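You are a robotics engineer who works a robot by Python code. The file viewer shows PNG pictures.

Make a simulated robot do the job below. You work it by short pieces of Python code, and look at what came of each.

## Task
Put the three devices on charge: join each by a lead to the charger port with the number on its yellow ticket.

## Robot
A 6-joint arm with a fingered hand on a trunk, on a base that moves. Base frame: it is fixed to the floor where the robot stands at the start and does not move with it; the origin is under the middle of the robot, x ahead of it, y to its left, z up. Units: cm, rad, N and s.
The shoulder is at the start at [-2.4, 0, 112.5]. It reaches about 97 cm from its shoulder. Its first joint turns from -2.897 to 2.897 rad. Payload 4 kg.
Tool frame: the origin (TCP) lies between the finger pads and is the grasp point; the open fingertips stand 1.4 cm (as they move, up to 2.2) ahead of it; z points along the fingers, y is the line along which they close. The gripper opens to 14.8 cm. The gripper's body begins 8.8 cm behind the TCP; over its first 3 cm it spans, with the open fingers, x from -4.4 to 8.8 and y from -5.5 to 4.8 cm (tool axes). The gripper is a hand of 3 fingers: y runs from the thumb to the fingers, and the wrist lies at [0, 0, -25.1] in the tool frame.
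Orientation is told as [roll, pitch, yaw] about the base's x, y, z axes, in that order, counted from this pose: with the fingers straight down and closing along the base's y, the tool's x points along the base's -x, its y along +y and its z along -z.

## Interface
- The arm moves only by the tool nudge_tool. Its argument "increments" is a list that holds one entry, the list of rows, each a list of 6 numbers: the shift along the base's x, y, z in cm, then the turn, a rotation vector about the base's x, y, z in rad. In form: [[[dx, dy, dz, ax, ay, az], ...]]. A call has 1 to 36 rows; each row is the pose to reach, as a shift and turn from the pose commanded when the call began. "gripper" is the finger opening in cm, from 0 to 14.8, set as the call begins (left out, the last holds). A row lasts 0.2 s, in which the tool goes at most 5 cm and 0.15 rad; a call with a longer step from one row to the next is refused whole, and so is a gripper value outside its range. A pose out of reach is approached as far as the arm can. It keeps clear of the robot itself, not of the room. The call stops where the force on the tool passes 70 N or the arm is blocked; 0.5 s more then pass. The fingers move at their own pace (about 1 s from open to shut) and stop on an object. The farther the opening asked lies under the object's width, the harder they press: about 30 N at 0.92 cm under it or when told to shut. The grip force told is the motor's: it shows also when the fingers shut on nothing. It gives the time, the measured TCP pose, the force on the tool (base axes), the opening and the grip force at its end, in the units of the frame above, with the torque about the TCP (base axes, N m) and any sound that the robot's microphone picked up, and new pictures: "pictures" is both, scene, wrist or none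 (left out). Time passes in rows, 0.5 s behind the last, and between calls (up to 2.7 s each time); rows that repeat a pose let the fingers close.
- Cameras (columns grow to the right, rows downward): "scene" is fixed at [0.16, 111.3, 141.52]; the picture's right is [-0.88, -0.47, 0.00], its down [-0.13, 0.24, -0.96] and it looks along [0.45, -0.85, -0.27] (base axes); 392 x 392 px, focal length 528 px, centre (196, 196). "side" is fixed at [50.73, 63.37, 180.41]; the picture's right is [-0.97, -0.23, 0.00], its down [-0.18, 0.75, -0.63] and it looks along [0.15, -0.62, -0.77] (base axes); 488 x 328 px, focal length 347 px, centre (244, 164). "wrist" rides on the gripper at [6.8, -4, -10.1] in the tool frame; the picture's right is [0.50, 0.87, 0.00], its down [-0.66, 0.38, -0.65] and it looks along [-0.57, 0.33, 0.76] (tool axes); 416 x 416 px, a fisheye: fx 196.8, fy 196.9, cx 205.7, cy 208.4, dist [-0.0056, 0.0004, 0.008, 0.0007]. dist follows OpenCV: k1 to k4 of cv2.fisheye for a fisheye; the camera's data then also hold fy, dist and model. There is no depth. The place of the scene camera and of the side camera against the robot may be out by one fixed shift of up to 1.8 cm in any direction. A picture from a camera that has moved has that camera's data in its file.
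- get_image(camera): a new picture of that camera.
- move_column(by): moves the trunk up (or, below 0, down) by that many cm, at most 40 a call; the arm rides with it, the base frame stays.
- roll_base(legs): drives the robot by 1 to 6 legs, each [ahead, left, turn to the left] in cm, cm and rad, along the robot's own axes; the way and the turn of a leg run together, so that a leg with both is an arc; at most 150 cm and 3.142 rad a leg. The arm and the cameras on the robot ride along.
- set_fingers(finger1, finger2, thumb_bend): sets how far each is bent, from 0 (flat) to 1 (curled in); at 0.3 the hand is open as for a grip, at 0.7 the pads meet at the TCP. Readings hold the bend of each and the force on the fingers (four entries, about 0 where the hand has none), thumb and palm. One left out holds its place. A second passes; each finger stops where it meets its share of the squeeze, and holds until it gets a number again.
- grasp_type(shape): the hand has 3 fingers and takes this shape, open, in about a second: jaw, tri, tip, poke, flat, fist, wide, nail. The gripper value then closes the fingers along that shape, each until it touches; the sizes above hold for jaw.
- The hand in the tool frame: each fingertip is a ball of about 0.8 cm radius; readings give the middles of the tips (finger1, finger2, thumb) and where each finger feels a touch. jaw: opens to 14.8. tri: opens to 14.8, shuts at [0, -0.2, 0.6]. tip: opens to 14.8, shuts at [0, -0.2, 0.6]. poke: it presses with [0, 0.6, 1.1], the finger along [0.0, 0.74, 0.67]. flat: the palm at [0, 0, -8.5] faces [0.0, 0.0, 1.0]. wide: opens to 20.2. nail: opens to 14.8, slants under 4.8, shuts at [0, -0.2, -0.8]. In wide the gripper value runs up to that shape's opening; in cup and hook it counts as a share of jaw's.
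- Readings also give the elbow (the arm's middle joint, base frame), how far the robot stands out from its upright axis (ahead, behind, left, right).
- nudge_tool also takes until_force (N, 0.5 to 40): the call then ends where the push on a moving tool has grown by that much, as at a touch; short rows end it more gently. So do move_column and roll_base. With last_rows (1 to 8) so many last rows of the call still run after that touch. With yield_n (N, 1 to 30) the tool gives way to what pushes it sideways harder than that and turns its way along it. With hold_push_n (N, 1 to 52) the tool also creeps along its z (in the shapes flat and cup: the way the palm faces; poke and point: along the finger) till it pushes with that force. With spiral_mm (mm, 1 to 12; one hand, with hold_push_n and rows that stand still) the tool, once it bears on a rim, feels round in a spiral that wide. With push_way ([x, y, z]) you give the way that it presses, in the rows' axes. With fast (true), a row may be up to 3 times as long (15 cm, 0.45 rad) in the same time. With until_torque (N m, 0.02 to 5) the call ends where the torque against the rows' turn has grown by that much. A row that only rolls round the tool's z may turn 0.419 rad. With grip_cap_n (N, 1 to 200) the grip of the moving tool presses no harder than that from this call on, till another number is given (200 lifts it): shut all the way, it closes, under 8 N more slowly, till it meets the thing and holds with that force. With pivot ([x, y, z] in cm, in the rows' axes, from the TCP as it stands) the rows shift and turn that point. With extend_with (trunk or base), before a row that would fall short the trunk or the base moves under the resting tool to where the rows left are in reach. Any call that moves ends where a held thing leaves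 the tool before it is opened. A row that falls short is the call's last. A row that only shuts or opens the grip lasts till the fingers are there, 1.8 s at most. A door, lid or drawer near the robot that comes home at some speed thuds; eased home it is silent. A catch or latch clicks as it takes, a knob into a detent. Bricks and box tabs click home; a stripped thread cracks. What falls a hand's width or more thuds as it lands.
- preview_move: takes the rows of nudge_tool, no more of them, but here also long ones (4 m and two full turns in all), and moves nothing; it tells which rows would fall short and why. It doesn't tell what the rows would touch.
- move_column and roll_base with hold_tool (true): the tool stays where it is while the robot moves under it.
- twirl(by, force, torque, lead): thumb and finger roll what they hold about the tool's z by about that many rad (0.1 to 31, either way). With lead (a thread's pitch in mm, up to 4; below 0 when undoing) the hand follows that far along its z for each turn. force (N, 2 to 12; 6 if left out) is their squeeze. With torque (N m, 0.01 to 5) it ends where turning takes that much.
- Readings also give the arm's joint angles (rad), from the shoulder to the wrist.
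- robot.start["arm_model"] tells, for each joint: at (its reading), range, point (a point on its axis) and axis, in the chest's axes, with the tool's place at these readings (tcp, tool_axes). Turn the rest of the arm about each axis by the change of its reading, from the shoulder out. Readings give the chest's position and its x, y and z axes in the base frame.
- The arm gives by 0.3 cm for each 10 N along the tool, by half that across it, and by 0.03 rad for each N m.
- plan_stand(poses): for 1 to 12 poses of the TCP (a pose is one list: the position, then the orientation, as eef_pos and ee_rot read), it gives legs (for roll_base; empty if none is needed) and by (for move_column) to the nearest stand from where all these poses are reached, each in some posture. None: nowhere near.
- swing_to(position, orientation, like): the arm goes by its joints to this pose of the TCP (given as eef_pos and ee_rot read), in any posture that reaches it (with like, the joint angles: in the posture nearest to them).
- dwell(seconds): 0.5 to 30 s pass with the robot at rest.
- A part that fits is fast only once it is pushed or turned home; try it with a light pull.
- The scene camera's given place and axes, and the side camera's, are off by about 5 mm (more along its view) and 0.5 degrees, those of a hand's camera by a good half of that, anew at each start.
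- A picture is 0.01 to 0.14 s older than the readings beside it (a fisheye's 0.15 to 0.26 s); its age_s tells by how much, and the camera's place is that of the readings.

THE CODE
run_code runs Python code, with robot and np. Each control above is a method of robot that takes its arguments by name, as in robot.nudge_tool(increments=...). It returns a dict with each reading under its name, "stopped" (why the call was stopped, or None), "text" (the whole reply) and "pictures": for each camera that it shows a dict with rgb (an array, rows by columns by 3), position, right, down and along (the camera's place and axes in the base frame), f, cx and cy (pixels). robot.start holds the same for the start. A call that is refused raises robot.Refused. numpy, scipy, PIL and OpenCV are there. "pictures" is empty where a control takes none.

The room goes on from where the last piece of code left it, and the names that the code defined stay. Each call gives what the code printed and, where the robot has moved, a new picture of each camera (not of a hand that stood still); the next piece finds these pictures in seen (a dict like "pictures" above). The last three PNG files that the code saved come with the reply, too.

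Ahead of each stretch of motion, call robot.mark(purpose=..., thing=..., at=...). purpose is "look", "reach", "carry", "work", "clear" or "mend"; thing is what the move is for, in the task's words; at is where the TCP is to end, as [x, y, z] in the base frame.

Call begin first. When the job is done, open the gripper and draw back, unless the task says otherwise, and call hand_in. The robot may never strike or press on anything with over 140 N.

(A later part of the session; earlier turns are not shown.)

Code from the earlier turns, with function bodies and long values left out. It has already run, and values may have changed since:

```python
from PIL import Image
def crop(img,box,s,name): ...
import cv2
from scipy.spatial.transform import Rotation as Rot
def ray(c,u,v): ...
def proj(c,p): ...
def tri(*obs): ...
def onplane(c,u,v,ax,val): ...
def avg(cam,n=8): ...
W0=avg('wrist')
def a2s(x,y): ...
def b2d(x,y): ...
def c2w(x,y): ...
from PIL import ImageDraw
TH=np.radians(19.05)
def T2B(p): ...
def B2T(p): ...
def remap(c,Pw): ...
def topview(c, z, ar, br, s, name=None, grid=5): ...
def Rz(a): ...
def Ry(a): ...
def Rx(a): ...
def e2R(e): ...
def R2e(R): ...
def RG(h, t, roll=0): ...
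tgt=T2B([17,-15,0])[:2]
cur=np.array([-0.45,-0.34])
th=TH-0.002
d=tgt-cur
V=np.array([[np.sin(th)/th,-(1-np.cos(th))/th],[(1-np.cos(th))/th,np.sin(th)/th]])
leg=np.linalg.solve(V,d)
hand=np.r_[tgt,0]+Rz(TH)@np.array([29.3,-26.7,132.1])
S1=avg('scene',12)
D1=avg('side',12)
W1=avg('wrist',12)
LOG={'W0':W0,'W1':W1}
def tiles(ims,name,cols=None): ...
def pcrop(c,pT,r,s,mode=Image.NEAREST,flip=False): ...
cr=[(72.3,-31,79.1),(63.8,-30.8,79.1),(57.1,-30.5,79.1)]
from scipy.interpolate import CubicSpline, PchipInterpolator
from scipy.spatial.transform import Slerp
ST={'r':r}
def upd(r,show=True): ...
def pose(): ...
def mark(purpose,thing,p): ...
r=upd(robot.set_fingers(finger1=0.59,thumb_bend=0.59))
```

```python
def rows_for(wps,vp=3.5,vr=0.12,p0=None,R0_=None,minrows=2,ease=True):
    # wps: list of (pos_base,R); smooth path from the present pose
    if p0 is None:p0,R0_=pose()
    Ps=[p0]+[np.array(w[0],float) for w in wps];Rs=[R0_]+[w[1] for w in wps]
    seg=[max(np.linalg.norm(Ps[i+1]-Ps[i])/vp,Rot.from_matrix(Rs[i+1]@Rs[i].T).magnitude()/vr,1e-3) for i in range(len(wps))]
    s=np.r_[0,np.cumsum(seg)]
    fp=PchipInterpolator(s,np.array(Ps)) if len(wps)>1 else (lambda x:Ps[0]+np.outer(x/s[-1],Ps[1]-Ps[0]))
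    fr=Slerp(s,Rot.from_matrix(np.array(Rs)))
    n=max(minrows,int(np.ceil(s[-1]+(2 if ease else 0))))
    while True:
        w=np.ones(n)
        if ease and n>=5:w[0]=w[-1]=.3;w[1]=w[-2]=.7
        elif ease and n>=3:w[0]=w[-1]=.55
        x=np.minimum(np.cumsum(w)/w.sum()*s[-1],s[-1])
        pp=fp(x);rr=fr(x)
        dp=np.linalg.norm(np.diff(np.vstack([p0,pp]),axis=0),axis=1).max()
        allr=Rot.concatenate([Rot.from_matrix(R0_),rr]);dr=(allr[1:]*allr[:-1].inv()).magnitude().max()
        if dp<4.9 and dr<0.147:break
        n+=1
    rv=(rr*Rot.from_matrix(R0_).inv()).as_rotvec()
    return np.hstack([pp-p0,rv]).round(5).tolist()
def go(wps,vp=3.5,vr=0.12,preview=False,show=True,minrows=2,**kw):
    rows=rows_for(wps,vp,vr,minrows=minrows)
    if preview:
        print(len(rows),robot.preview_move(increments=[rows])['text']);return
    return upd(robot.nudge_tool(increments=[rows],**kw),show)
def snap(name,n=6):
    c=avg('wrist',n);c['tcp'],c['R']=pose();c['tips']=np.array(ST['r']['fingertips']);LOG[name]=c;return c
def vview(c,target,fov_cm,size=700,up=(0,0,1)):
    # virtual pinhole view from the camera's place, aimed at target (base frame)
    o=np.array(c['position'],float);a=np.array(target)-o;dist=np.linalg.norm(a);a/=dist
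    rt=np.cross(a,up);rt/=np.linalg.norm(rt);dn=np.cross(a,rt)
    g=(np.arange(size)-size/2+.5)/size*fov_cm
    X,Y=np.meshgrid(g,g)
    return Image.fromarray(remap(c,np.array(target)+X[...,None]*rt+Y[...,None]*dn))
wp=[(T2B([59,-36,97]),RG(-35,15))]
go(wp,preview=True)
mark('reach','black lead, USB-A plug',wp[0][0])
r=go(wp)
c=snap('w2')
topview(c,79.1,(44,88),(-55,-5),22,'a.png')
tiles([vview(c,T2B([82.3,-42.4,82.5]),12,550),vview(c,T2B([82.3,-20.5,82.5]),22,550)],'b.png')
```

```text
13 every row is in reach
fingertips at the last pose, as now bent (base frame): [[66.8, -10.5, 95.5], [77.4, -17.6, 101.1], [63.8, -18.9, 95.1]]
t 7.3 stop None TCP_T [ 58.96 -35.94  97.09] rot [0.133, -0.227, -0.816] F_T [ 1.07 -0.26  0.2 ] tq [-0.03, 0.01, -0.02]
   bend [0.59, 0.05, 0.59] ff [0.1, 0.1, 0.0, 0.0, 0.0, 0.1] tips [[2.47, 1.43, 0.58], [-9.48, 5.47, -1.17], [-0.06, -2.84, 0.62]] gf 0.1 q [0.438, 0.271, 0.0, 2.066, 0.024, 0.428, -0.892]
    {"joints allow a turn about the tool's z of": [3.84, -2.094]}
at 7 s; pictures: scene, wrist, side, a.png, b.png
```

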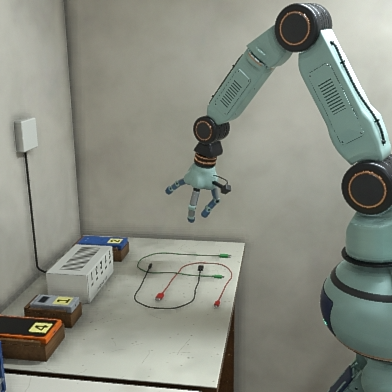

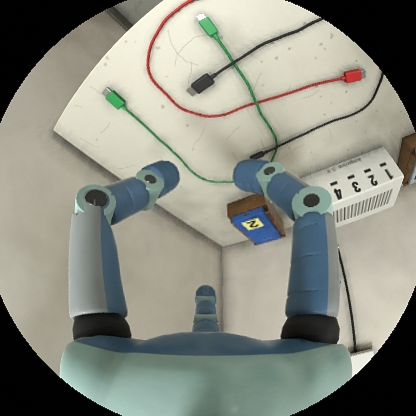

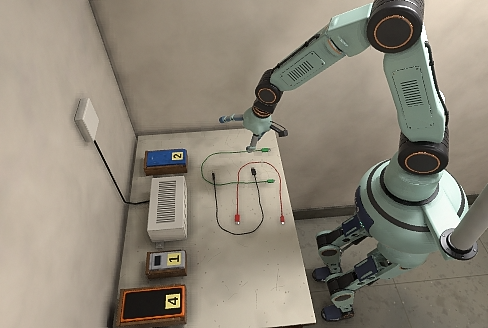

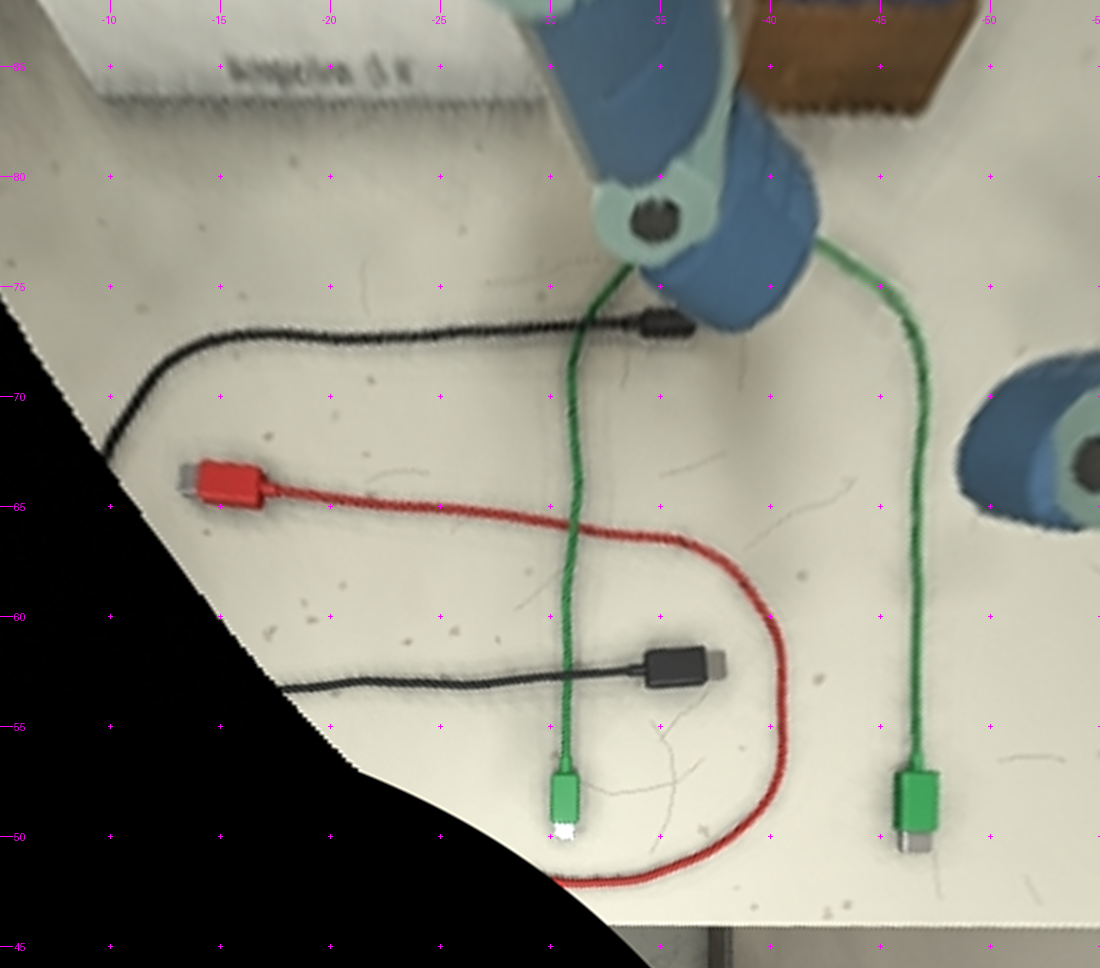

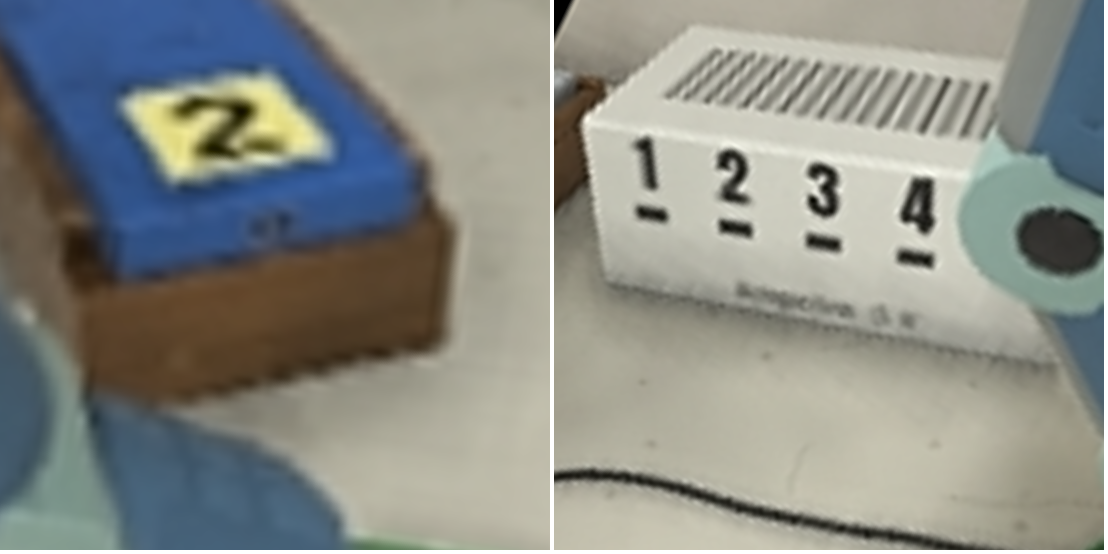

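```python
c=snap('w2',16)
def gam(im,g=0.6):return Image.fromarray((255*(np.array(im)/255.)**g).astype(np.uint8))
cr=[(73.2,-31.7,79.1),(64.1,-31,79.1),(57.3,-30.7,79.1)]
tiles([gam(pcrop(c,p,12,15,flip=True)) for p in cr]+[gam(pcrop(c,p,12,15,Image.BICUBIC,flip=True)) for p in cr],'a.png',3)
pl=[(57.7,-36,79.1),(51.4,-46.6,79.1),(51.4,-30.6,79.1),(66,-15.2,79.1)]
tiles([gam(pcrop(c,p,20,12,Image.BICUBIC,flip=True),.8) for p in pl],'b.png',2)
```

```text
at 7 s; pictures: a.png, b.png
```

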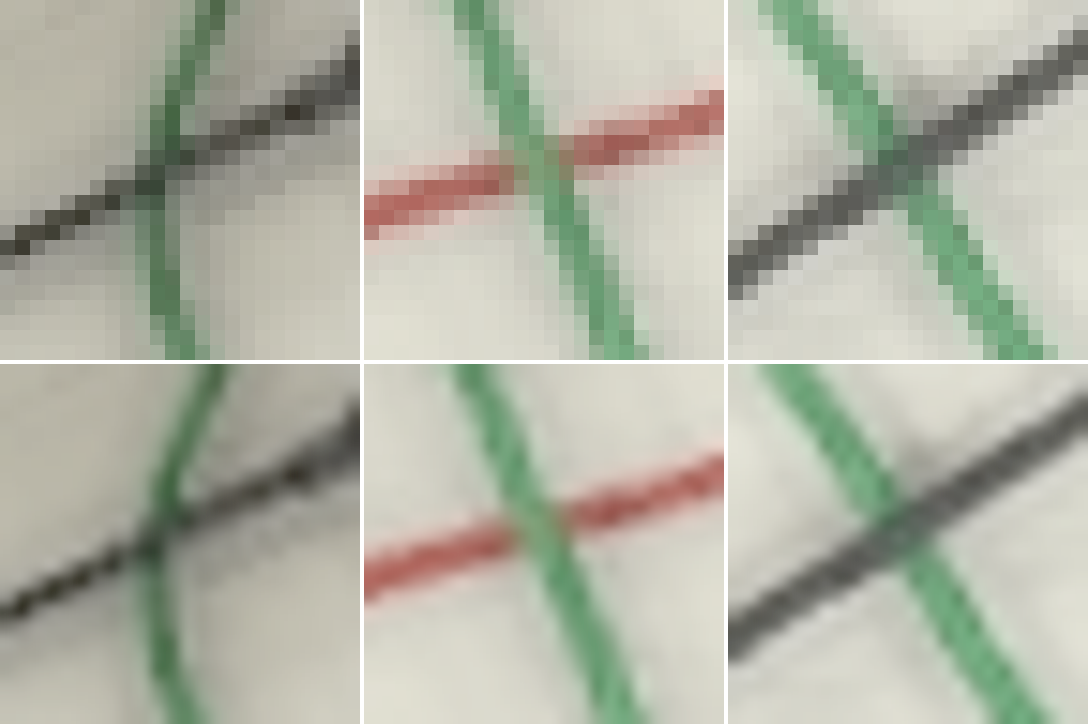

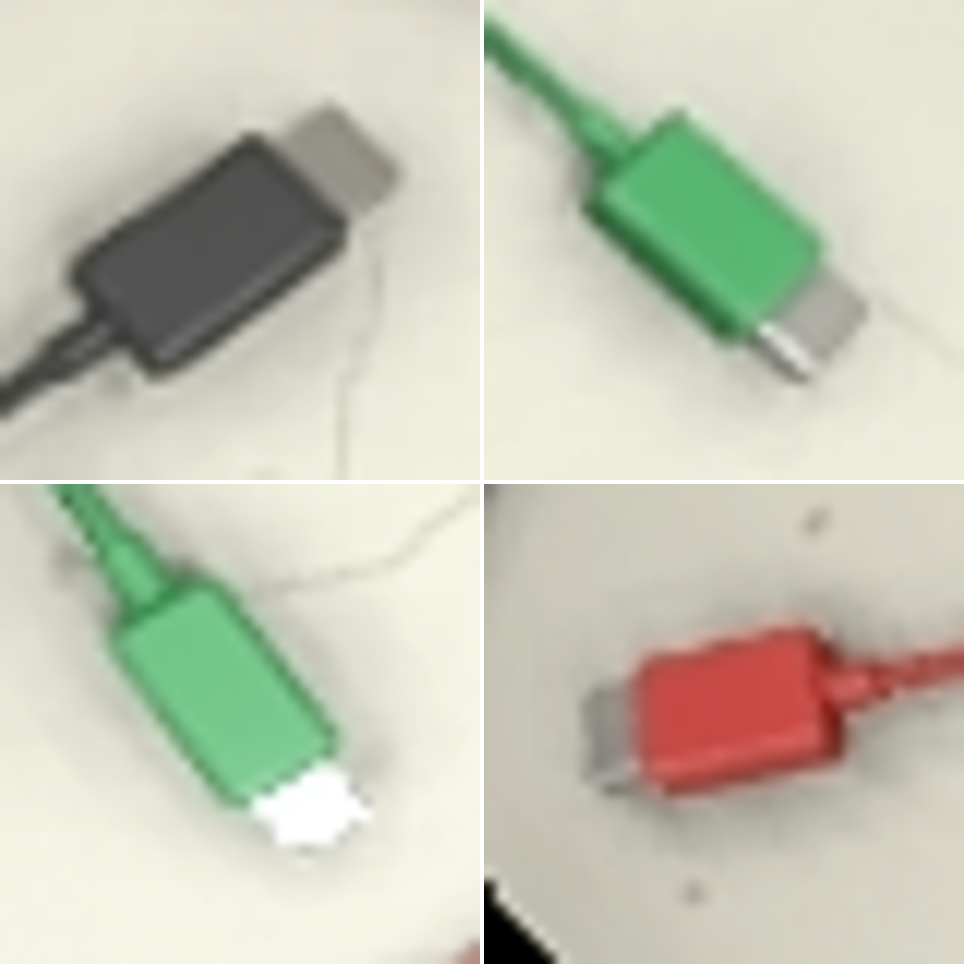

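```python
nT=np.array([-np.cos(np.pi/6),0.5,0]) # nose way in tool frame (unleaned)
pT=np.array([0.5,np.cos(np.pi/6),0])   # pinch axis (thumb->finger1)
def pinch_off(w):return -nT*((w/2+0.8)/0.866/2)+np.array([0,0,0.6])
def tcp_for(pinch_T,R,w):return T2B(pinch_T)-R@pinch_off(w)
R=RG(-88,20)
wp=[(tcp_for([57.6,-35.3,84.0],R,1.7),R)]
go(wp,preview=True)
mark('reach','black lead, USB-A plug',wp[0][0])
r=go(wp,vp=2.5)
c=snap('w3',10)
topview(c,79.8,(46,78),(-50,-22),32,'a.png',grid=2)
```

```text
10 every row is in reach
fingertips at the last pose, as now bent (base frame): [[68.1, -13.3, 83.9], [69.8, -24.6, 89.8], [63.6, -15.1, 83.9]]
t 9.7 stop None TCP_T [ 57.67 -36.09  84.95] rot [0.185, -0.3, -1.759] F_T [ 0.16  0.16 -0.3 ] tq [0.02, 0.01, 0.0]
   bend [0.59, 0.05, 0.59] ff [0.1, 0.0, 0.0, 0.0, 0.0, 0.0] tips [[2.47, 1.43, 0.58], [-9.48, 5.47, -1.17], [-0.06, -2.84, 0.62]] gf 0.0 q [0.29, 0.572, 0.0, 2.035, -0.81, 0.407, 0.951]
    {"joints allow a turn about the tool's z of": [2.094, -3.84]}
at 10 s; pictures: scene, wrist, side, a.png
```

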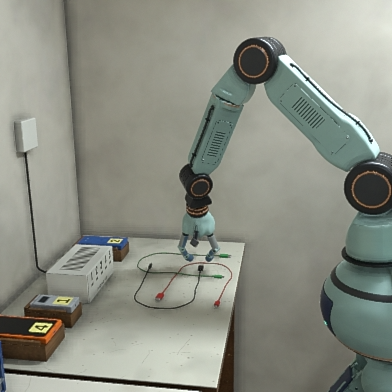

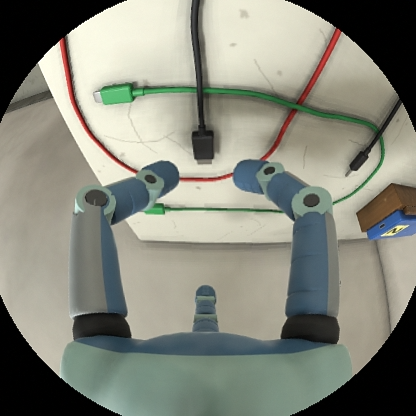

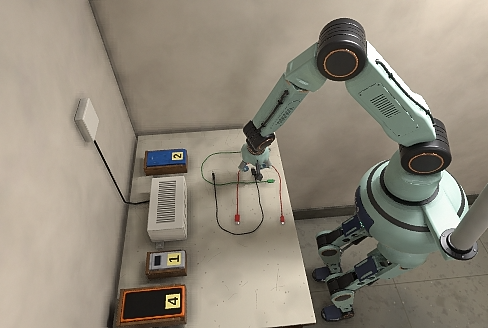

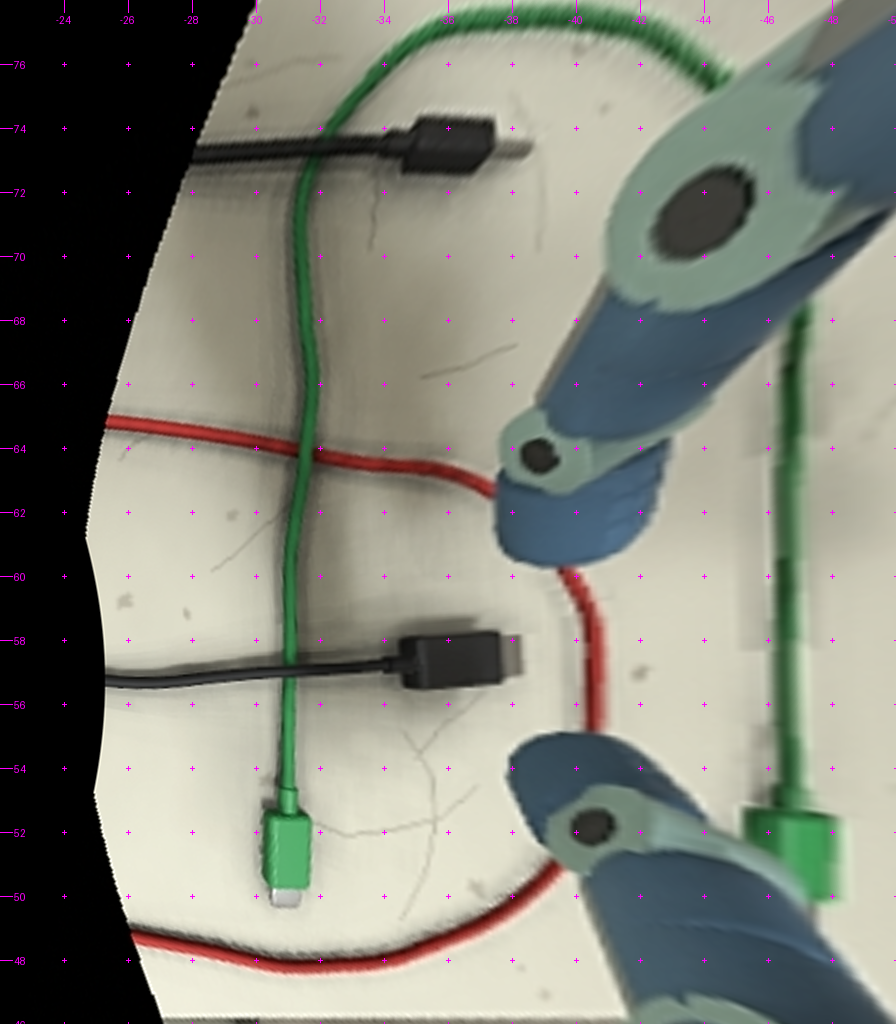

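```python
from scipy import ndimage as ndi
def hp(c,s=4):
    g=c['rgb'].astype(float).mean(2);m=ndi.median_filter(g,size=2*s+1)
    d=dict(c);d['rgb']=np.repeat(np.clip(200+(g-m)*4,0,255).astype(np.uint8)[...,None],3,2);return d
tiles([topview(hp(LOG[k]),79.5,(45,79),(-48,-22),24,grid=2) for k in ('w2','w3')],'a.png')
crop(np.ascontiguousarray(LOG['w3']['rgb'][::-1,::-1]),(130,200,330,350),6,'b.png')
```

```text
at 10 s; pictures: a.png, b.png
```

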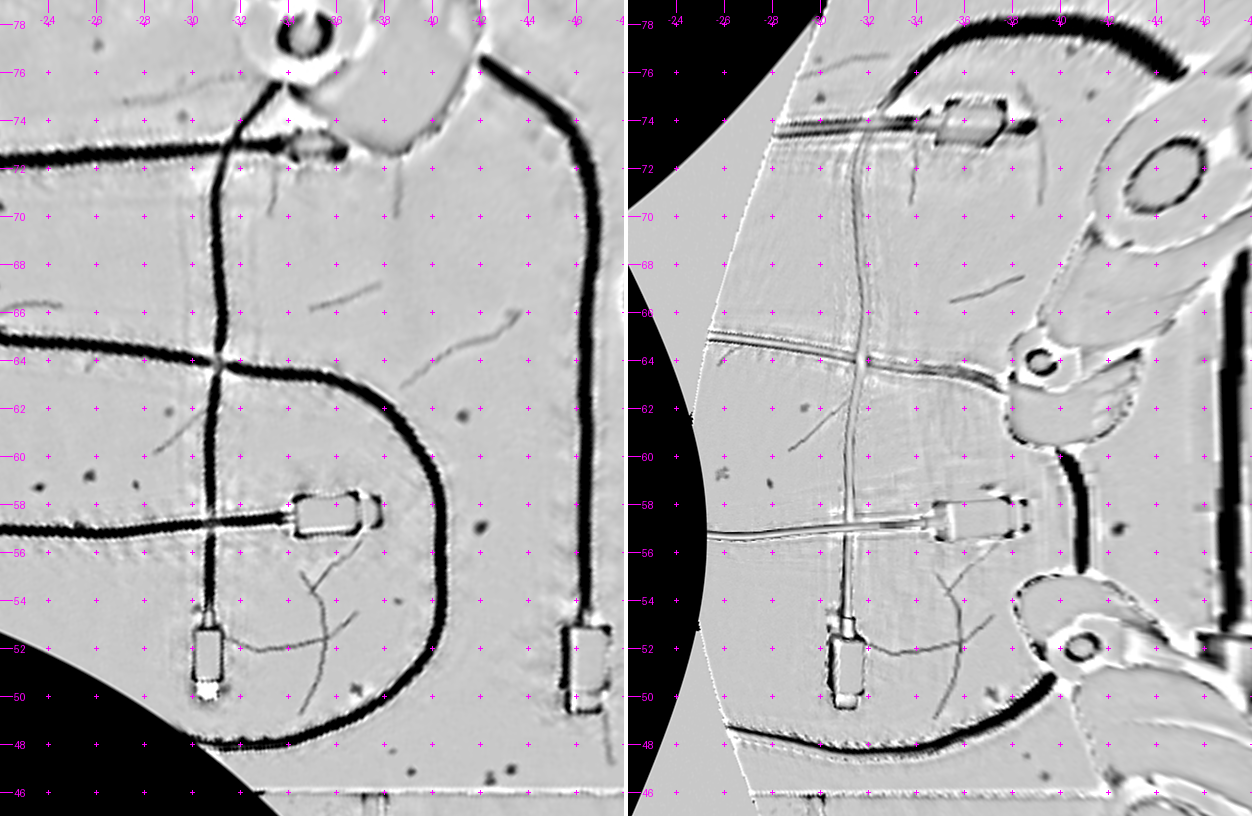

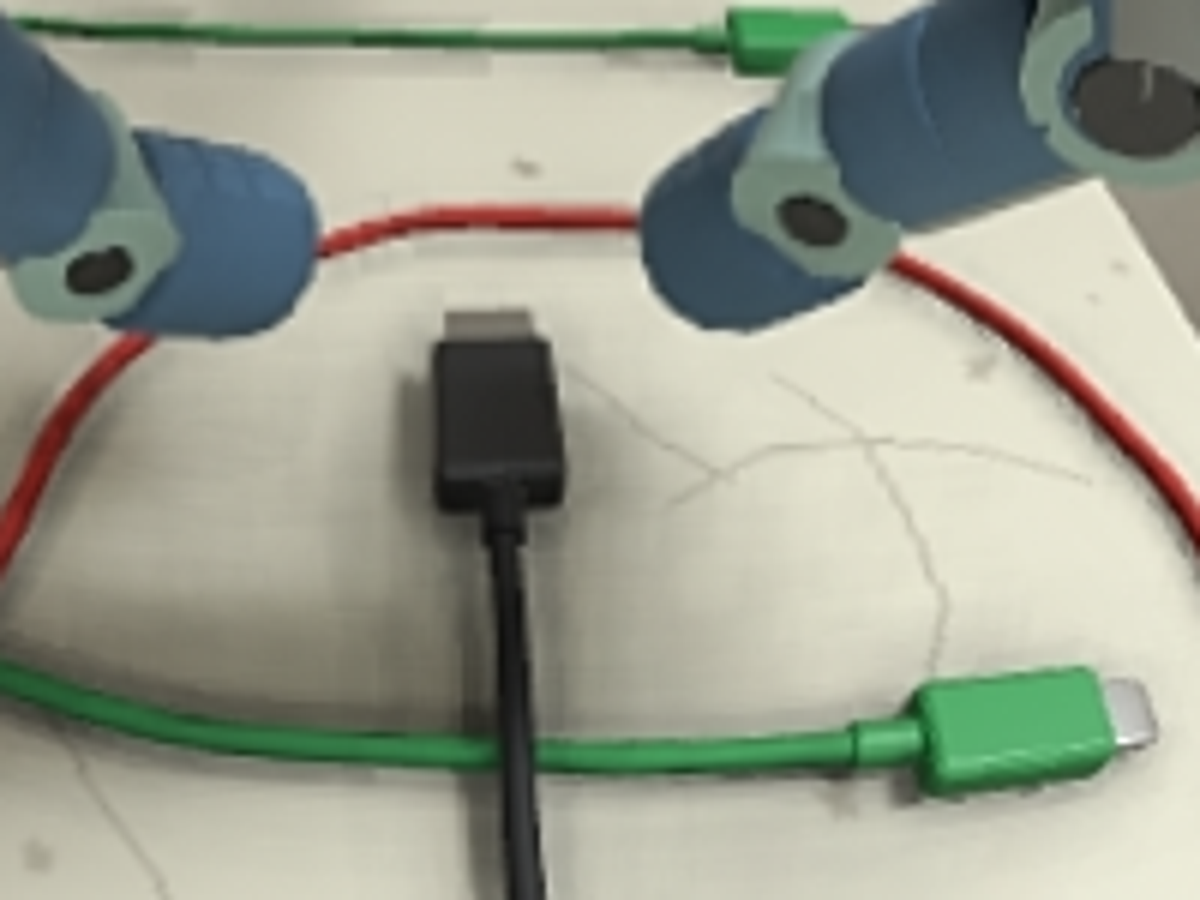

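```python
from scipy.optimize import least_squares
def corr(c,x):
    d=dict(c);M=np.stack([c['right'],c['down'],c['along']],1)
    U,_,Vt=np.linalg.svd(M);M=U@Vt
    d['position']=np.array(c['position'])+M@x[:3]
    M2=M@Rot.from_rotvec(x[3:6]).as_matrix()
    d['right'],d['down'],d['along']=M2.T
    if len(x)>6:d['f']=c['f']*(1+x[6]);d['fy']=c.get('fy',c['f'])*(1+x[6])
    return d
def patch(c,pT,r=0.9,s=40,z=None):
    g=np.arange(-int(r*s),int(r*s)+1)/s;AA,BB=np.meshgrid(g,g,indexing='ij')
    return remap(c,T2B(np.stack([pT[0]+AA,pT[1]+BB,np.full_like(AA,pT[2])],-1))).astype(np.float32).mean(2)
def match(c1,p1,c2,p2,r=0.55,m=0.3,s=40):
    t=patch(c1,p1,r,s);I=patch(c2,p2,r+m,s)
    t=ndi.gaussian_filter(t,2)-ndi.gaussian_filter(t,14);I=ndi.gaussian_filter(I,2)-ndi.gaussian_filter(I,14)
    M=cv2.matchTemplate(I,t,cv2.TM_CCOEFF_NORMED);i,j=np.unravel_index(M.argmax(),M.shape)
    k=(M.shape[0]-1)/2
    return np.array([p2[0]+(i-k)/s,p2[1]+(j-k)/s,p2[2]]),M.max()
F=[((181,113),(820,97)),((169,412),(804,408)),((90,476),(722,473)),((136,485),(770,484)),((481,527),(1119,528)),((357,689),(992,692)),((411,772),(1045,776)),((393,751),(1027,756)),((325,638),(960,640)),((311,589),(947,590)),((380,285),(1023,277)),((309,308),(949,302)),((397,217),(1041,204))]
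OBS={} # name -> list of (view,u,v)
for i,(a,b) in enumerate(F):
    p1=np.array([79-a[1]/24,-22-a[0]/24,79.5]);p2=np.array([79-b[1]/24,-22-(b[0]-628)/24,79.5])
    q,sc=match(LOG['w2'],p1,LOG['w3'],p2);print(i,p1,q,q-p2,round(sc,2))
    OBS['t%d'%i]=[('w2',*proj(LOG['w2'],T2B(p1))),('w3',*proj(LOG['w3'],T2B(q)))]
def BA(x0=None,extra=None,verbose=True):
    names=list(OBS);P0=np.array([tri(*[(LOG[v],u,w) for v,u,w in OBS[n]])[0] for n in names])
    def res(y):
        x=y[:6];zt=y[6];P=y[7:].reshape(-1,3);C={v:corr(LOG[v],x) for v in {o[0] for n in names for o in OBS[n]}}
        o=[x[:3]/0.25,x[3:6]/0.006]
        for n,p in zip(names,P):
            for v,u,w in OBS[n]:o.append((proj(C[v],p)-[u,w])/0.4)
            if n[0]=='t':o.append([(p[2]-zt)/0.01])
        if extra:o.append(extra(x,zt,dict(zip(names,P))))
        return np.concatenate(o)
    s=least_squares(res,np.r_[np.zeros(6),79.3,P0.ravel()],loss='soft_l1',x_scale='jac')
    cov=np.linalg.inv(s.jac.T@s.jac);sd=np.sqrt(np.diag(cov))
    if verbose:print('dt',s.x[:3].round(3),sd[:3].round(3),'drot deg',np.degrees(s.x[3:6]),np.degrees(sd[3:6]),'ztable',s.x[6].round(3),sd[6].round(3),'rms',np.sqrt(np.mean(s.fun**2)).round(2))
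    return s.x[:6],s.x[6],dict(zip(names,s.x[7:].reshape(-1,3)))
X,ZT,PT=BA()
# finger tips drawn on the picture
def draw_balls(c,ax,s,off):
    for t in c['tips']:
        p=c['tcp']+c['R']@t;o=c['position'];d=p-o;L=np.linalg.norm(d);d/=L
        u=np.cross(d,[0,0,1]);u/=np.linalg.norm(u);v=np.cross(d,u);k=0.8/np.sqrt(1-(0.8/L)**2)
        q=[proj(c,p+k*(np.cos(a)*u+np.sin(a)*v)) for a in np.linspace(0,2*np.pi,40)]
        ax.line([tuple((np.array(x)+.5-off)*s) for x in q],fill=(255,255,0))
c=corr(LOG['w3'],X);im=Image.fromarray(c['rgb']).crop((130,140,290,310)).resize((160*6,170*6),Image.BICUBIC)
draw_balls(c,ImageDraw.Draw(im),6,np.array([130,140]));im.save('a.png')
```

```text
0 [ 74.29 -29.54  79.5 ] [ 75.06 -29.95  79.5 ] [0.1  0.05 0.  ] 0.86
1 [ 61.83 -29.04  79.5 ] [ 62.   -29.36  79.5 ] [ 0.   -0.02  0.  ] 0.92
2 [ 59.17 -25.75  79.5 ] [ 59.27 -25.97  79.5 ] [-0.02 -0.05  0.  ] 0.91
3 [ 58.79 -27.67  79.5 ] [ 58.86 -27.92  79.5 ] [0.02 0.   0.  ] 0.97
4 [ 57.04 -42.04  79.5 ] [ 56.98 -42.43  79.5 ] [-0.02  0.02  0.  ] 0.99
5 [ 50.29 -36.88  79.5 ] [ 49.92 -37.34  79.5 ] [-0.25 -0.17  0.  ] 0.59
6 [ 46.83 -39.12  79.5 ] [ 46.72 -39.38  79.5 ] [0.05 0.   0.  ] 0.71
7 [ 47.71 -38.38  79.5 ] [ 47.52 -38.65  79.5 ] [ 0.02 -0.02  0.  ] 0.96
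8 [ 52.42 -35.54  79.5 ] [ 52.28 -35.83  79.5 ] [-0.05  0.    0.  ] 0.96
9 [ 54.46 -34.96  79.5 ] [ 54.39 -35.29  79.5 ] [-0.02  0.    0.  ] 0.91
10 [ 67.12 -37.83  79.5 ] [ 67.43 -38.41  79.5 ] [-0.03  0.05  0.  ] 0.66
11 [ 66.17 -34.88  79.5 ] [ 66.47 -35.38  79.5 ] [0.05 0.   0.  ] 0.87
12 [ 69.96 -38.54  79.5 ] [ 70.5  -39.21  79.5 ] [0. 0. 0.] 0.87
dt [ 0.19 -0.02 -0.  ] [0.11 0.23 0.18] drot deg [-0.78 -0.05 -0.5 ] [0.3  0.33 0.32] ztable 80.221 0.261 rms 0.7
at 10 s; pictures: a.png
```

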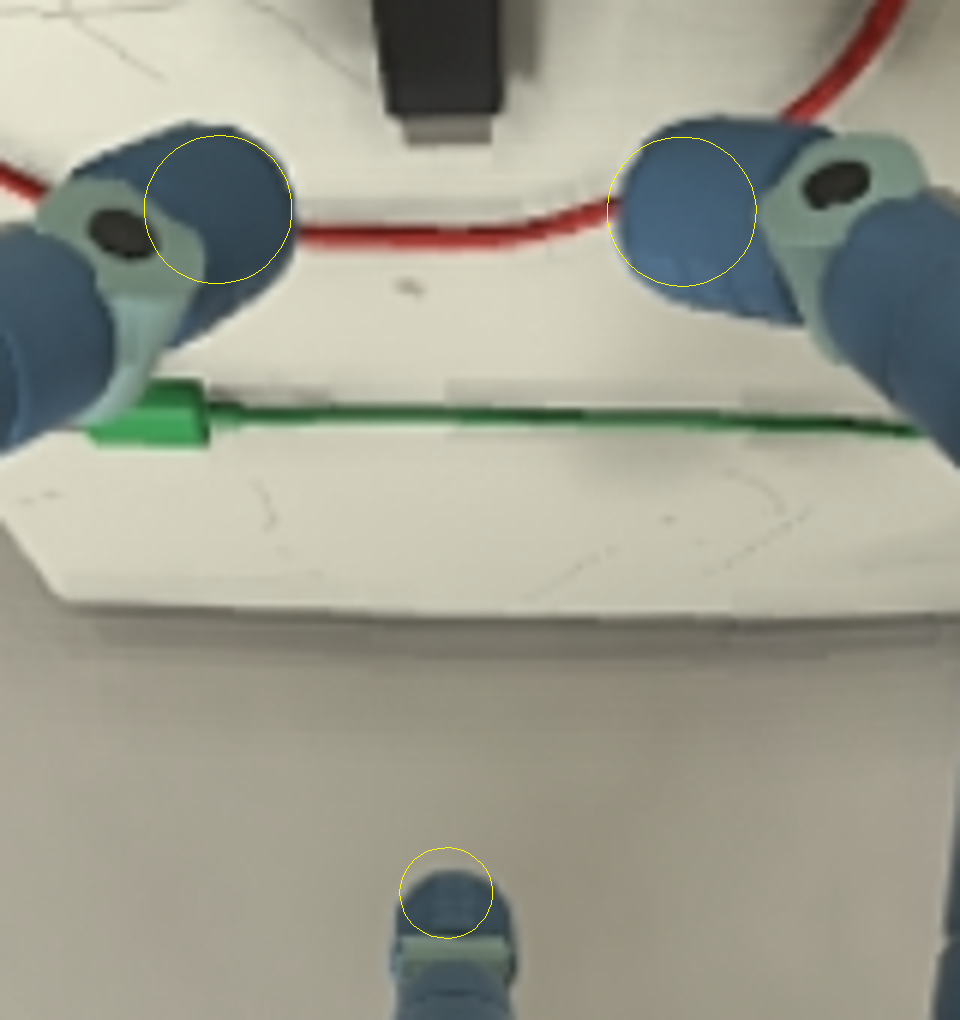

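```python
def centroid(c,u,v,r=5,dark=True,it=3,frac=0.5):
    g=c['rgb'].astype(float).mean(2);s=8
    for _ in range(it):
        xs=np.arange(-r*s,r*s+1)/s;XX,YY=np.meshgrid(u+xs,v+xs)
        p=ndi.map_coordinates(g,[YY,XX],order=1)
        if not dark:p=-p
        ring=np.hypot(XX-u,YY-v);bg=np.median(p[(ring>r*.8)&(ring<=r)]);lo=p[ring<r*.6].min()
        m=(p<lo+(bg-lo)*frac)&(ring<=r);lab,n=ndi.label(m);k=lab[np.unravel_index(np.where(ring<r*.6,p,1e9).argmin(),p.shape)]
        m=lab==k;u,v=XX[m].mean(),YY[m].mean()
    return u,v
for k in ('W0','W1'):
    LOG[k]['tcp']=np.array(robot.start['eef_pos']) if k=='W0' else np.array([57.32,-24.36,131.93])
    LOG[k]['R']=e2R(robot.start['ee_rot']) if k=='W0' else e2R([0.001,0,0.327])
dots=[[centroid(W1,81,152,8),centroid(W1,331,152,8)],[centroid(W1,69,198,12),centroid(W1,342,198,12)]]
print(np.array(dots))
c=LOG['w3'];dots3=[[centroid(c,151,179,8),centroid(c,269,170,8)],[centroid(c,95,198,13),centroid(c,313,200,13)]];print(np.array(dots3))
# camera in tool frame
for k in ('W0','W1','w2','w3'):
    c=LOG[k];print(k,(c['R'].T@(c['position']-c['tcp'])).round(3),(c['R'].T@c['right']).round(4).tolist(),(c['R'].T@c['along']).round(4).tolist())
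ims=[]
for k in ('W0','W1','w2'):
    ims.append(vview(LOG[k],T2B([82.3,-20.5,83.5]),22,600))
tiles(ims,'a.png',2)
```

```text
[[[ 81.47 151.03]
  [329.24 152.17]]

 [[ 70.87 196.42]
  [342.25 198.52]]]
[[[150.02 178.63]
  [268.94 170.19]]

 [[ 96.64 198.01]
  [310.95 200.16]]]
W0 [  6.86  -4.01 -10.19] [0.5001, 0.8659, -0.0002] [-0.5659, 0.327, 0.7569]
W1 [  6.93  -4.03 -10.26] [0.4979, 0.8672, 0.0007] [-0.568, 0.3256, 0.7559]
w2 [  6.81  -3.98 -10.12] [0.5007, 0.8656, 0.0003] [-0.5661, 0.3271, 0.7567]
w3 [  6.82  -4.03 -10.1 ] [0.5012, 0.8654, 0.0011] [-0.5642, 0.3259, 0.7587]
at 10 s; pictures: a.png
```

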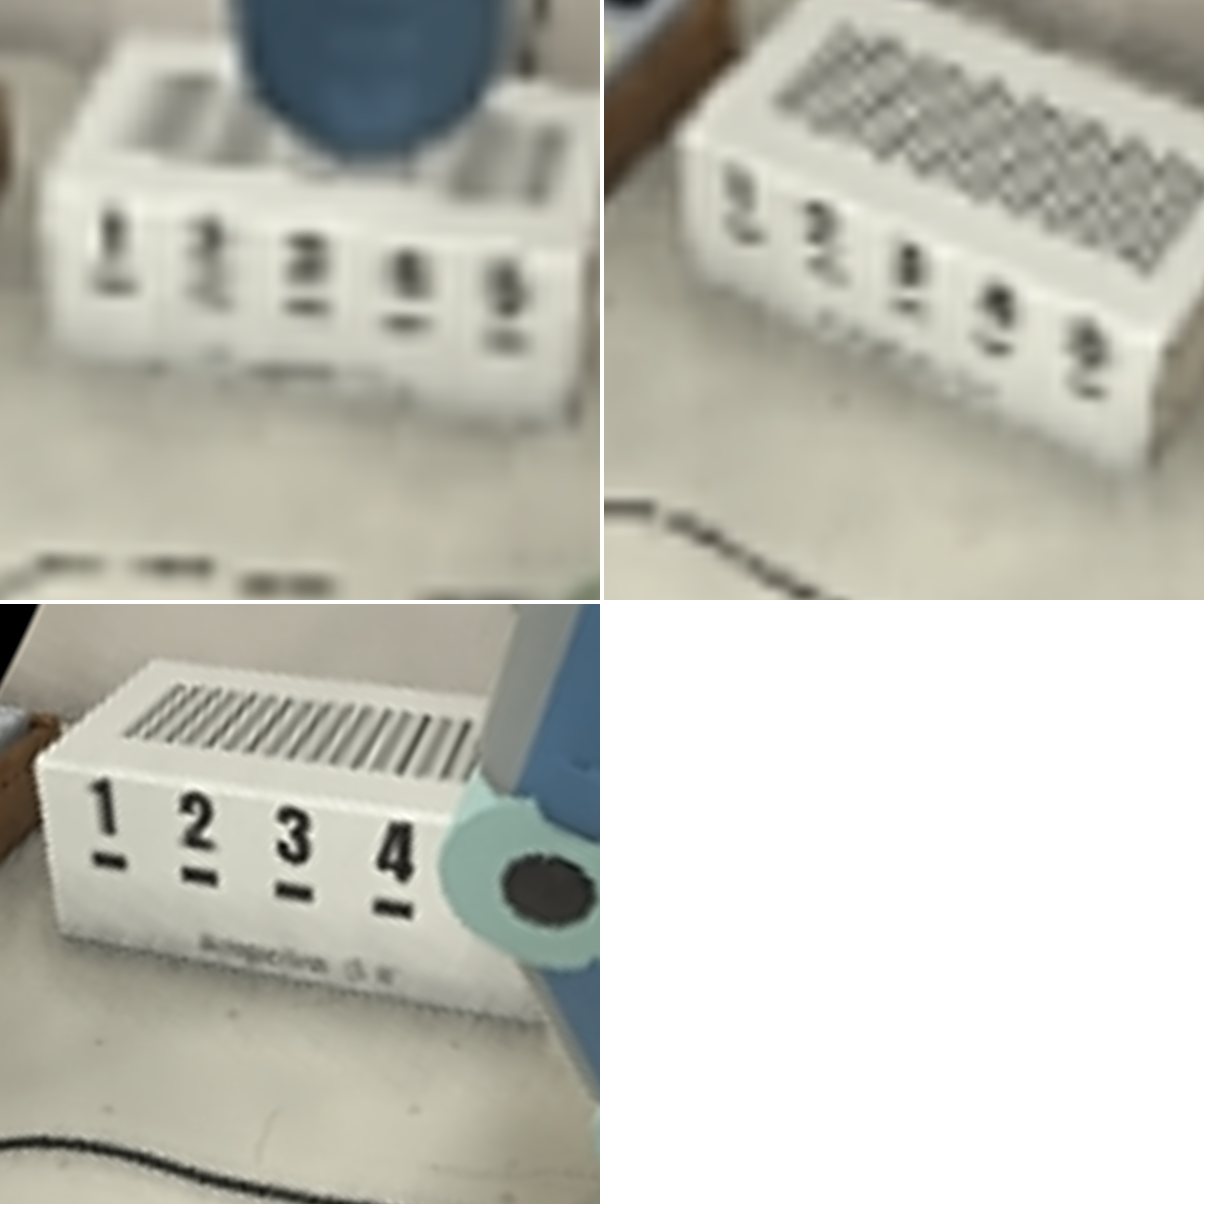

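```python
def vpix(c,target,fov_cm,size,x,y,up=(0,0,1)):
    o=np.array(c['position'],float);a=np.array(target)-o;a/=np.linalg.norm(a)
    rt=np.cross(a,up);rt/=np.linalg.norm(rt);dn=np.cross(a,rt)
    return proj(c,np.array(target)+(x-size/2)/size*fov_cm*rt+(y-size/2)/size*fov_cm*dn)
tg=T2B([82.3,-20.5,83.5])
pp={'W0':[(115,285),(211,298),(307,307),(407,323),(505,341)],'W1':[(748-604,237),(824-604,274),(908-604,307),(994-604,347),(1087-604,391)],'w2':[(109,860-604),(199,876-604),(294,892-604),(393,908-604)]}
for i in range(4):OBS['p%d'%(i+1)]=[(k,*vpix(LOG[k],tg,22,600,*pp[k][i])) for k in pp]
OBS.pop('t5',None)
CT={'position':np.array([6.82,-4.0,-10.12]),'right':np.array([0.5005,0.8657,0.0003]),'along':np.array([-0.5657,0.3268,0.757])}
CT['down']=np.cross(CT['along'],CT['right'])
for k in ('f','fy','cx','cy','dist','model'):CT[k]=LOG['w3'][k]
def extra(x,zt,P):
    c=corr(CT,x);o=[]
    for (L,Rr),half in zip(dots,(6.3,5.5)):
        a=ray(c,*L);b=ray(c,*Rr)
        pa=a[0]+a[1]*(-half-a[0]@pT)/(a[1]@pT);pb=b[0]+b[1]*(half-b[0]@pT)/(b[1]@pT)
        d=pa-pb;o+=[d@nT/0.06,d[2]/0.06]
    a=ray(c,205.3,290);p=a[0]+a[1]*19;o.append(p@pT/0.06)
    return np.array(o)
X,ZT,PT=BA(extra=extra);print(extra(X,0,0))
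for i in range(4):print(B2T(PT['p%d'%(i+1)]))
def boxpts(L,W,H,x0=0):
    return np.array([[x,y,z] for x in (x0-L,x0) for y in (-W/2,W/2) for z in (-H/2,H/2)])
EDG=[(0,1),(2,3),(4,5),(6,7),(0,2),(1,3),(4,6),(5,7),(0,4),(1,5),(2,6),(3,7)]
def overlay(c,items,center,r,s,flip=True,g=0.7):
    u,v=np.round(proj(c,center)).astype(int);off=np.array([u-r,v-r])
    im=gam(Image.fromarray(c['rgb']).crop((u-r,v-r,u+r,v+r)).resize((2*r*s,2*r*s),Image.BICUBIC),g);d=ImageDraw.Draw(im)
    for P,col in items:
        q=(proj(c,np.atleast_2d(P))+.5-off)*s
        if len(q)==8:
            for i,j in EDG:d.line([tuple(q[i]),tuple(q[j])],fill=col)
        elif len(q)==1:d.ellipse([q[0,0]-2,q[0,1]-2,q[0,0]+2,q[0,1]+2],fill=col)
        else:d.line([tuple(x) for x in q],fill=col)
    return im.rotate(180) if flip else im
def plug_items(sh,Rp,dim):
    L,W,H,l,w,h=dim
    return [(sh+boxpts(L,W,H)@Rp.T,(255,255,0)),(sh+boxpts(l,w,h,l)@Rp.T,(0,255,255))]
tiles([topview(corr(LOG[k],X),ZT+0.8,(55,60),(-40,-32),70,grid=1) for k in ('w2','w3')],'a.png',1)
```

```text
dt [-0.   -0.01  0.01] [0.04 0.21 0.14] drot deg [-0.61  0.26 -0.39] [0.12 0.12 0.16] ztable 80.156 0.238 rms 0.66
[-0.16 -2.32  1.08  1.36  0.78]
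[ 81.97 -13.06  84.35]
[ 82.01 -16.68  84.31]
[ 82.44 -20.19  84.07]
[ 82.24 -23.93  84.25]
at 10 s; pictures: a.png
```

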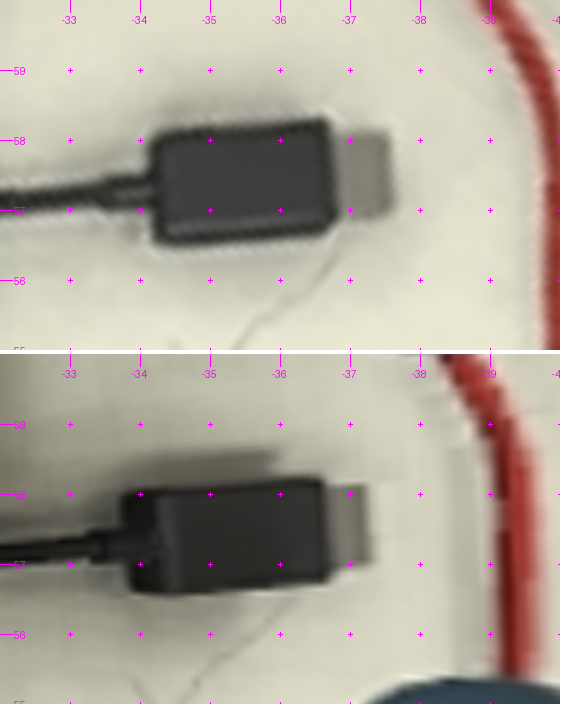

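```python
def tipsT():
    p,R=pose();return B2T(p+np.array(ST['r']['fingertips'])@R.T)
def descend(pinch_ab,h,w,t=20,zt=None,slow_from=0.5,over=0.6,uf=2.0,thing=''):
    zt=zt or ZT
    R=RG(h,t);p0,Rc=pose();tips=np.array(ST['r']['fingertips']);mid=(tips[0]+tips[2])/2
    p=tcp_for([*pinch_ab,0],R,w);p[2]=zt+0.8-(R@mid)[2]
    mark('reach',thing,p)
    up=np.array([0,0,1.])
    rows=rows_for([(p+up*max(slow_from+0.4,(p0[2]-p[2])*0.5),R),(p+up*slow_from,R)],vp=0.5,vr=0.05,ease=False)
    last=np.array(rows[-1])
    for k in range(1,int((slow_from+over)/0.1)+1):rows.append((last-[0,0,0.1*k,0,0,0]).tolist())
    print(len(rows),'rows')
    r=upd(robot.nudge_tool(increments=[rows],until_force=uf));print(tipsT());return r
r=descend((57.41,-35.35),-86.5,1.55,zt=80.1,thing='black lead, USB-A plug')
c=snap('w4')
crop(np.ascontiguousarray(c['rgb'][::-1,::-1]),(140,190,280,300),8,'a.png')
```

```text
17 rows
t 12.4 stop stopped in row 11: the force on the tool changed by as much as was asked; the commanded pose now lies on the row's line, as far along as the tool got TCP_T [ 57.47 -35.93  82.07] rot [0.175, -0.303, -1.729] F_T [-0.06  0.13  0.6 ] tq [-0.03, -0.04, 0.0]
   bend [0.59, 0.05, 0.59] ff [0.0, 0.0, 0.1, 0.0, 0.0, 0.1] tips [[2.43, 1.55, 0.44], [-9.48, 5.47, -1.17], [-0.06, -2.84, 0.62]] gf 0.0 q [0.288, 0.639, 0.0, 2.03, -0.93, 0.367, 1.054]
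    {"joints allow a turn about the tool's z of": [1.92, -4.014], 'stopped in row 11': "the force on the tool changed by as much as was asked; the commanded pose now lies on the row's line, as far along as the tool got"}
[[ 59.96 -34.68  81.19]
 [ 58.07 -45.79  86.91]
 [ 54.92 -35.    81.03]]
at 12 s; pictures: scene, wrist, side, a.png
```

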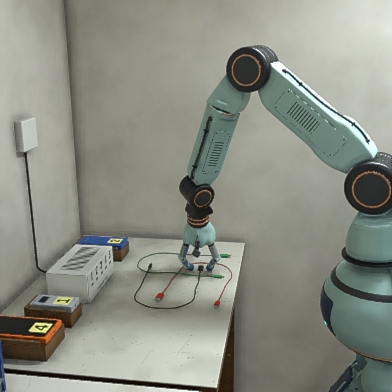

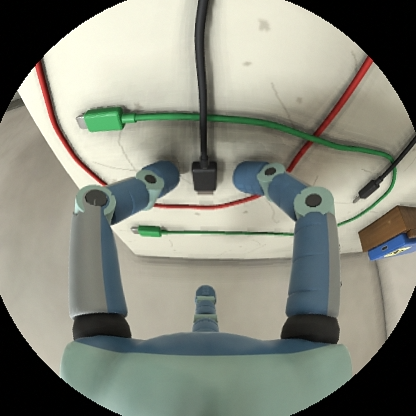

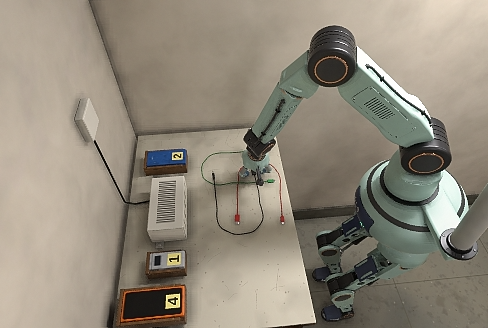

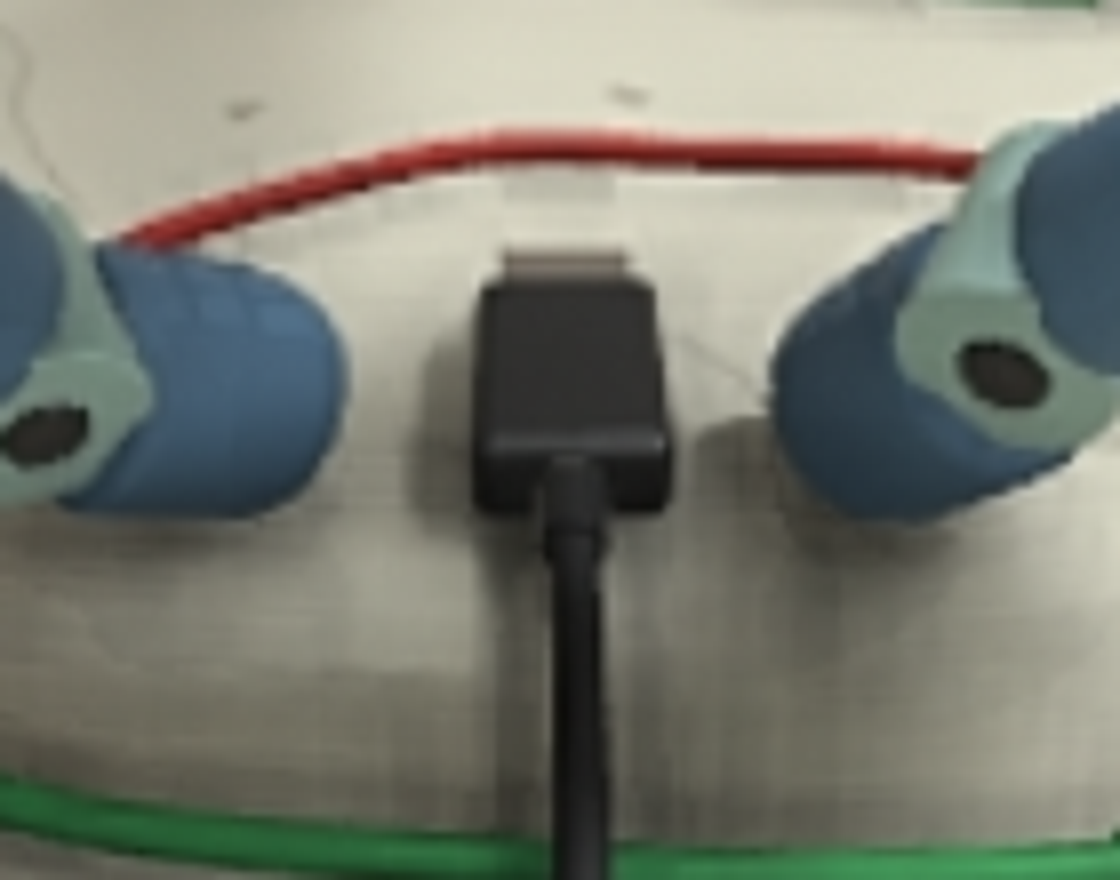

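```python
def rel(dT=(0,0,0),rv=(0,0,0),n=2,hold=0,show=True,**kw):
    d=np.r_[T2B(dT),T2B(rv)]
    rows=[(d*(k+1)/n).round(5).tolist() for k in range(n)]+[d.round(5).tolist()]*hold
    return upd(robot.nudge_tool(increments=[rows],**kw),show)
r=rel((0,0,-0.2),n=2);print(tipsT())
r=upd(robot.set_fingers(finger1=0.67,thumb_bend=0.67));print(tipsT());print(r['text'])
c=snap('w5')
crop(np.ascontiguousarray(c['rgb'][::-1,::-1]),(140,190,280,300),8,'a.png')
```

```text
t 13.3 stop None TCP_T [ 57.43 -35.93  82.04] rot [0.175, -0.303, -1.729] F_T [-0.85  0.29  4.9 ] tq [0.02, 0.11, 0.01]
   bend [0.59, 0.05, 0.59] ff [1.0, 0.0, 0.0, 0.1, 3.8, 0.1] tips [[2.38, 1.45, 0.56], [-9.48, 5.47, -1.17], [-0.06, -2.84, 0.62]] gf 2.6 q [0.288, 0.641, 0.0, 2.033, -0.935, 0.365, 1.059]
    {'touch': [[2.57, 0.86, 1.53], None, [0.57, -3.0, 1.5]], "joints allow a turn about the tool's z of": [1.92, -4.014]}
[[ 59.8  -34.73  81.04]
 [ 58.03 -45.8   86.88]
 [ 54.87 -35.01  81.  ]]
t 14.3 stop None TCP_T [ 57.39 -35.82  82.1 ] rot [0.175, -0.302, -1.729] F_T [ 0.39  0.82 10.4 ] tq [0.08, 0.03, -0.02]
   bend [0.61, 0.05, 0.68] ff [3.8, 0.1, 0.0, 0.0, 4.8, 0.0] tips [[1.86, 1.15, 0.76], [-9.48, 5.47, -1.17], [-0.03, -1.65, 0.86]] gf 4.3 q [0.288, 0.637, 0.0, 2.033, -0.93, 0.365, 1.054]
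    {'mean force': [-0.4, 0.77, 6.42], 'touch': [[2.13, 0.69, 1.66], None, [0.5, -1.85, 1.71]]}
[[ 59.27 -35.    81.02]
 [ 57.99 -45.7   86.93]
 [ 55.92 -35.45  81.03]]
t: 14.3
eef_pos: [65.94, -15.13, 82.1]
ee_rot: [0.175, -0.302, -1.729]
contact_force: [0.1, 0.9, 10.4]
mean force: [-0.4, 0.77, 6.42]
wrist_torque: [0.08, 0.03, -0.02]
gripper_width: 1.9
gripper_force: 4.3
shape: fingers
bend: [0.61, 0.05, 0.68]
finger forces: [3.8, 0.1, 0.0, 0.0, 4.8, 0.0]
fingertips: [[1.86, 1.15, 0.76], [-9.48, 5.47, -1.17], [-0.03, -1.65, 0.86]]
touch: [[2.13, 0.69, 1.66], -, [0.5, -1.85, 1.71]]
joint angles: [0.288, 0.637, 0.0, 2.033, -0.93, 0.365, 1.054]
elbow: [47.59, -6.71, 136.86]
trunk travel left (down, up): [-27.5, 4.2]
robot x, y, heading: [21.29, -8.08, 0.327]
stands out: [45.6, 27.8, 34.8, 32.2]
chest position: [16.07, -9.73, 112.97]
chest axes: [[0.9388, 0.3183, -0.1318], [-0.3211, 0.947, -0.0002], [0.1248, 0.0426, 0.9913]]
at 14 s; pictures: scene, wrist, side, a.png
```

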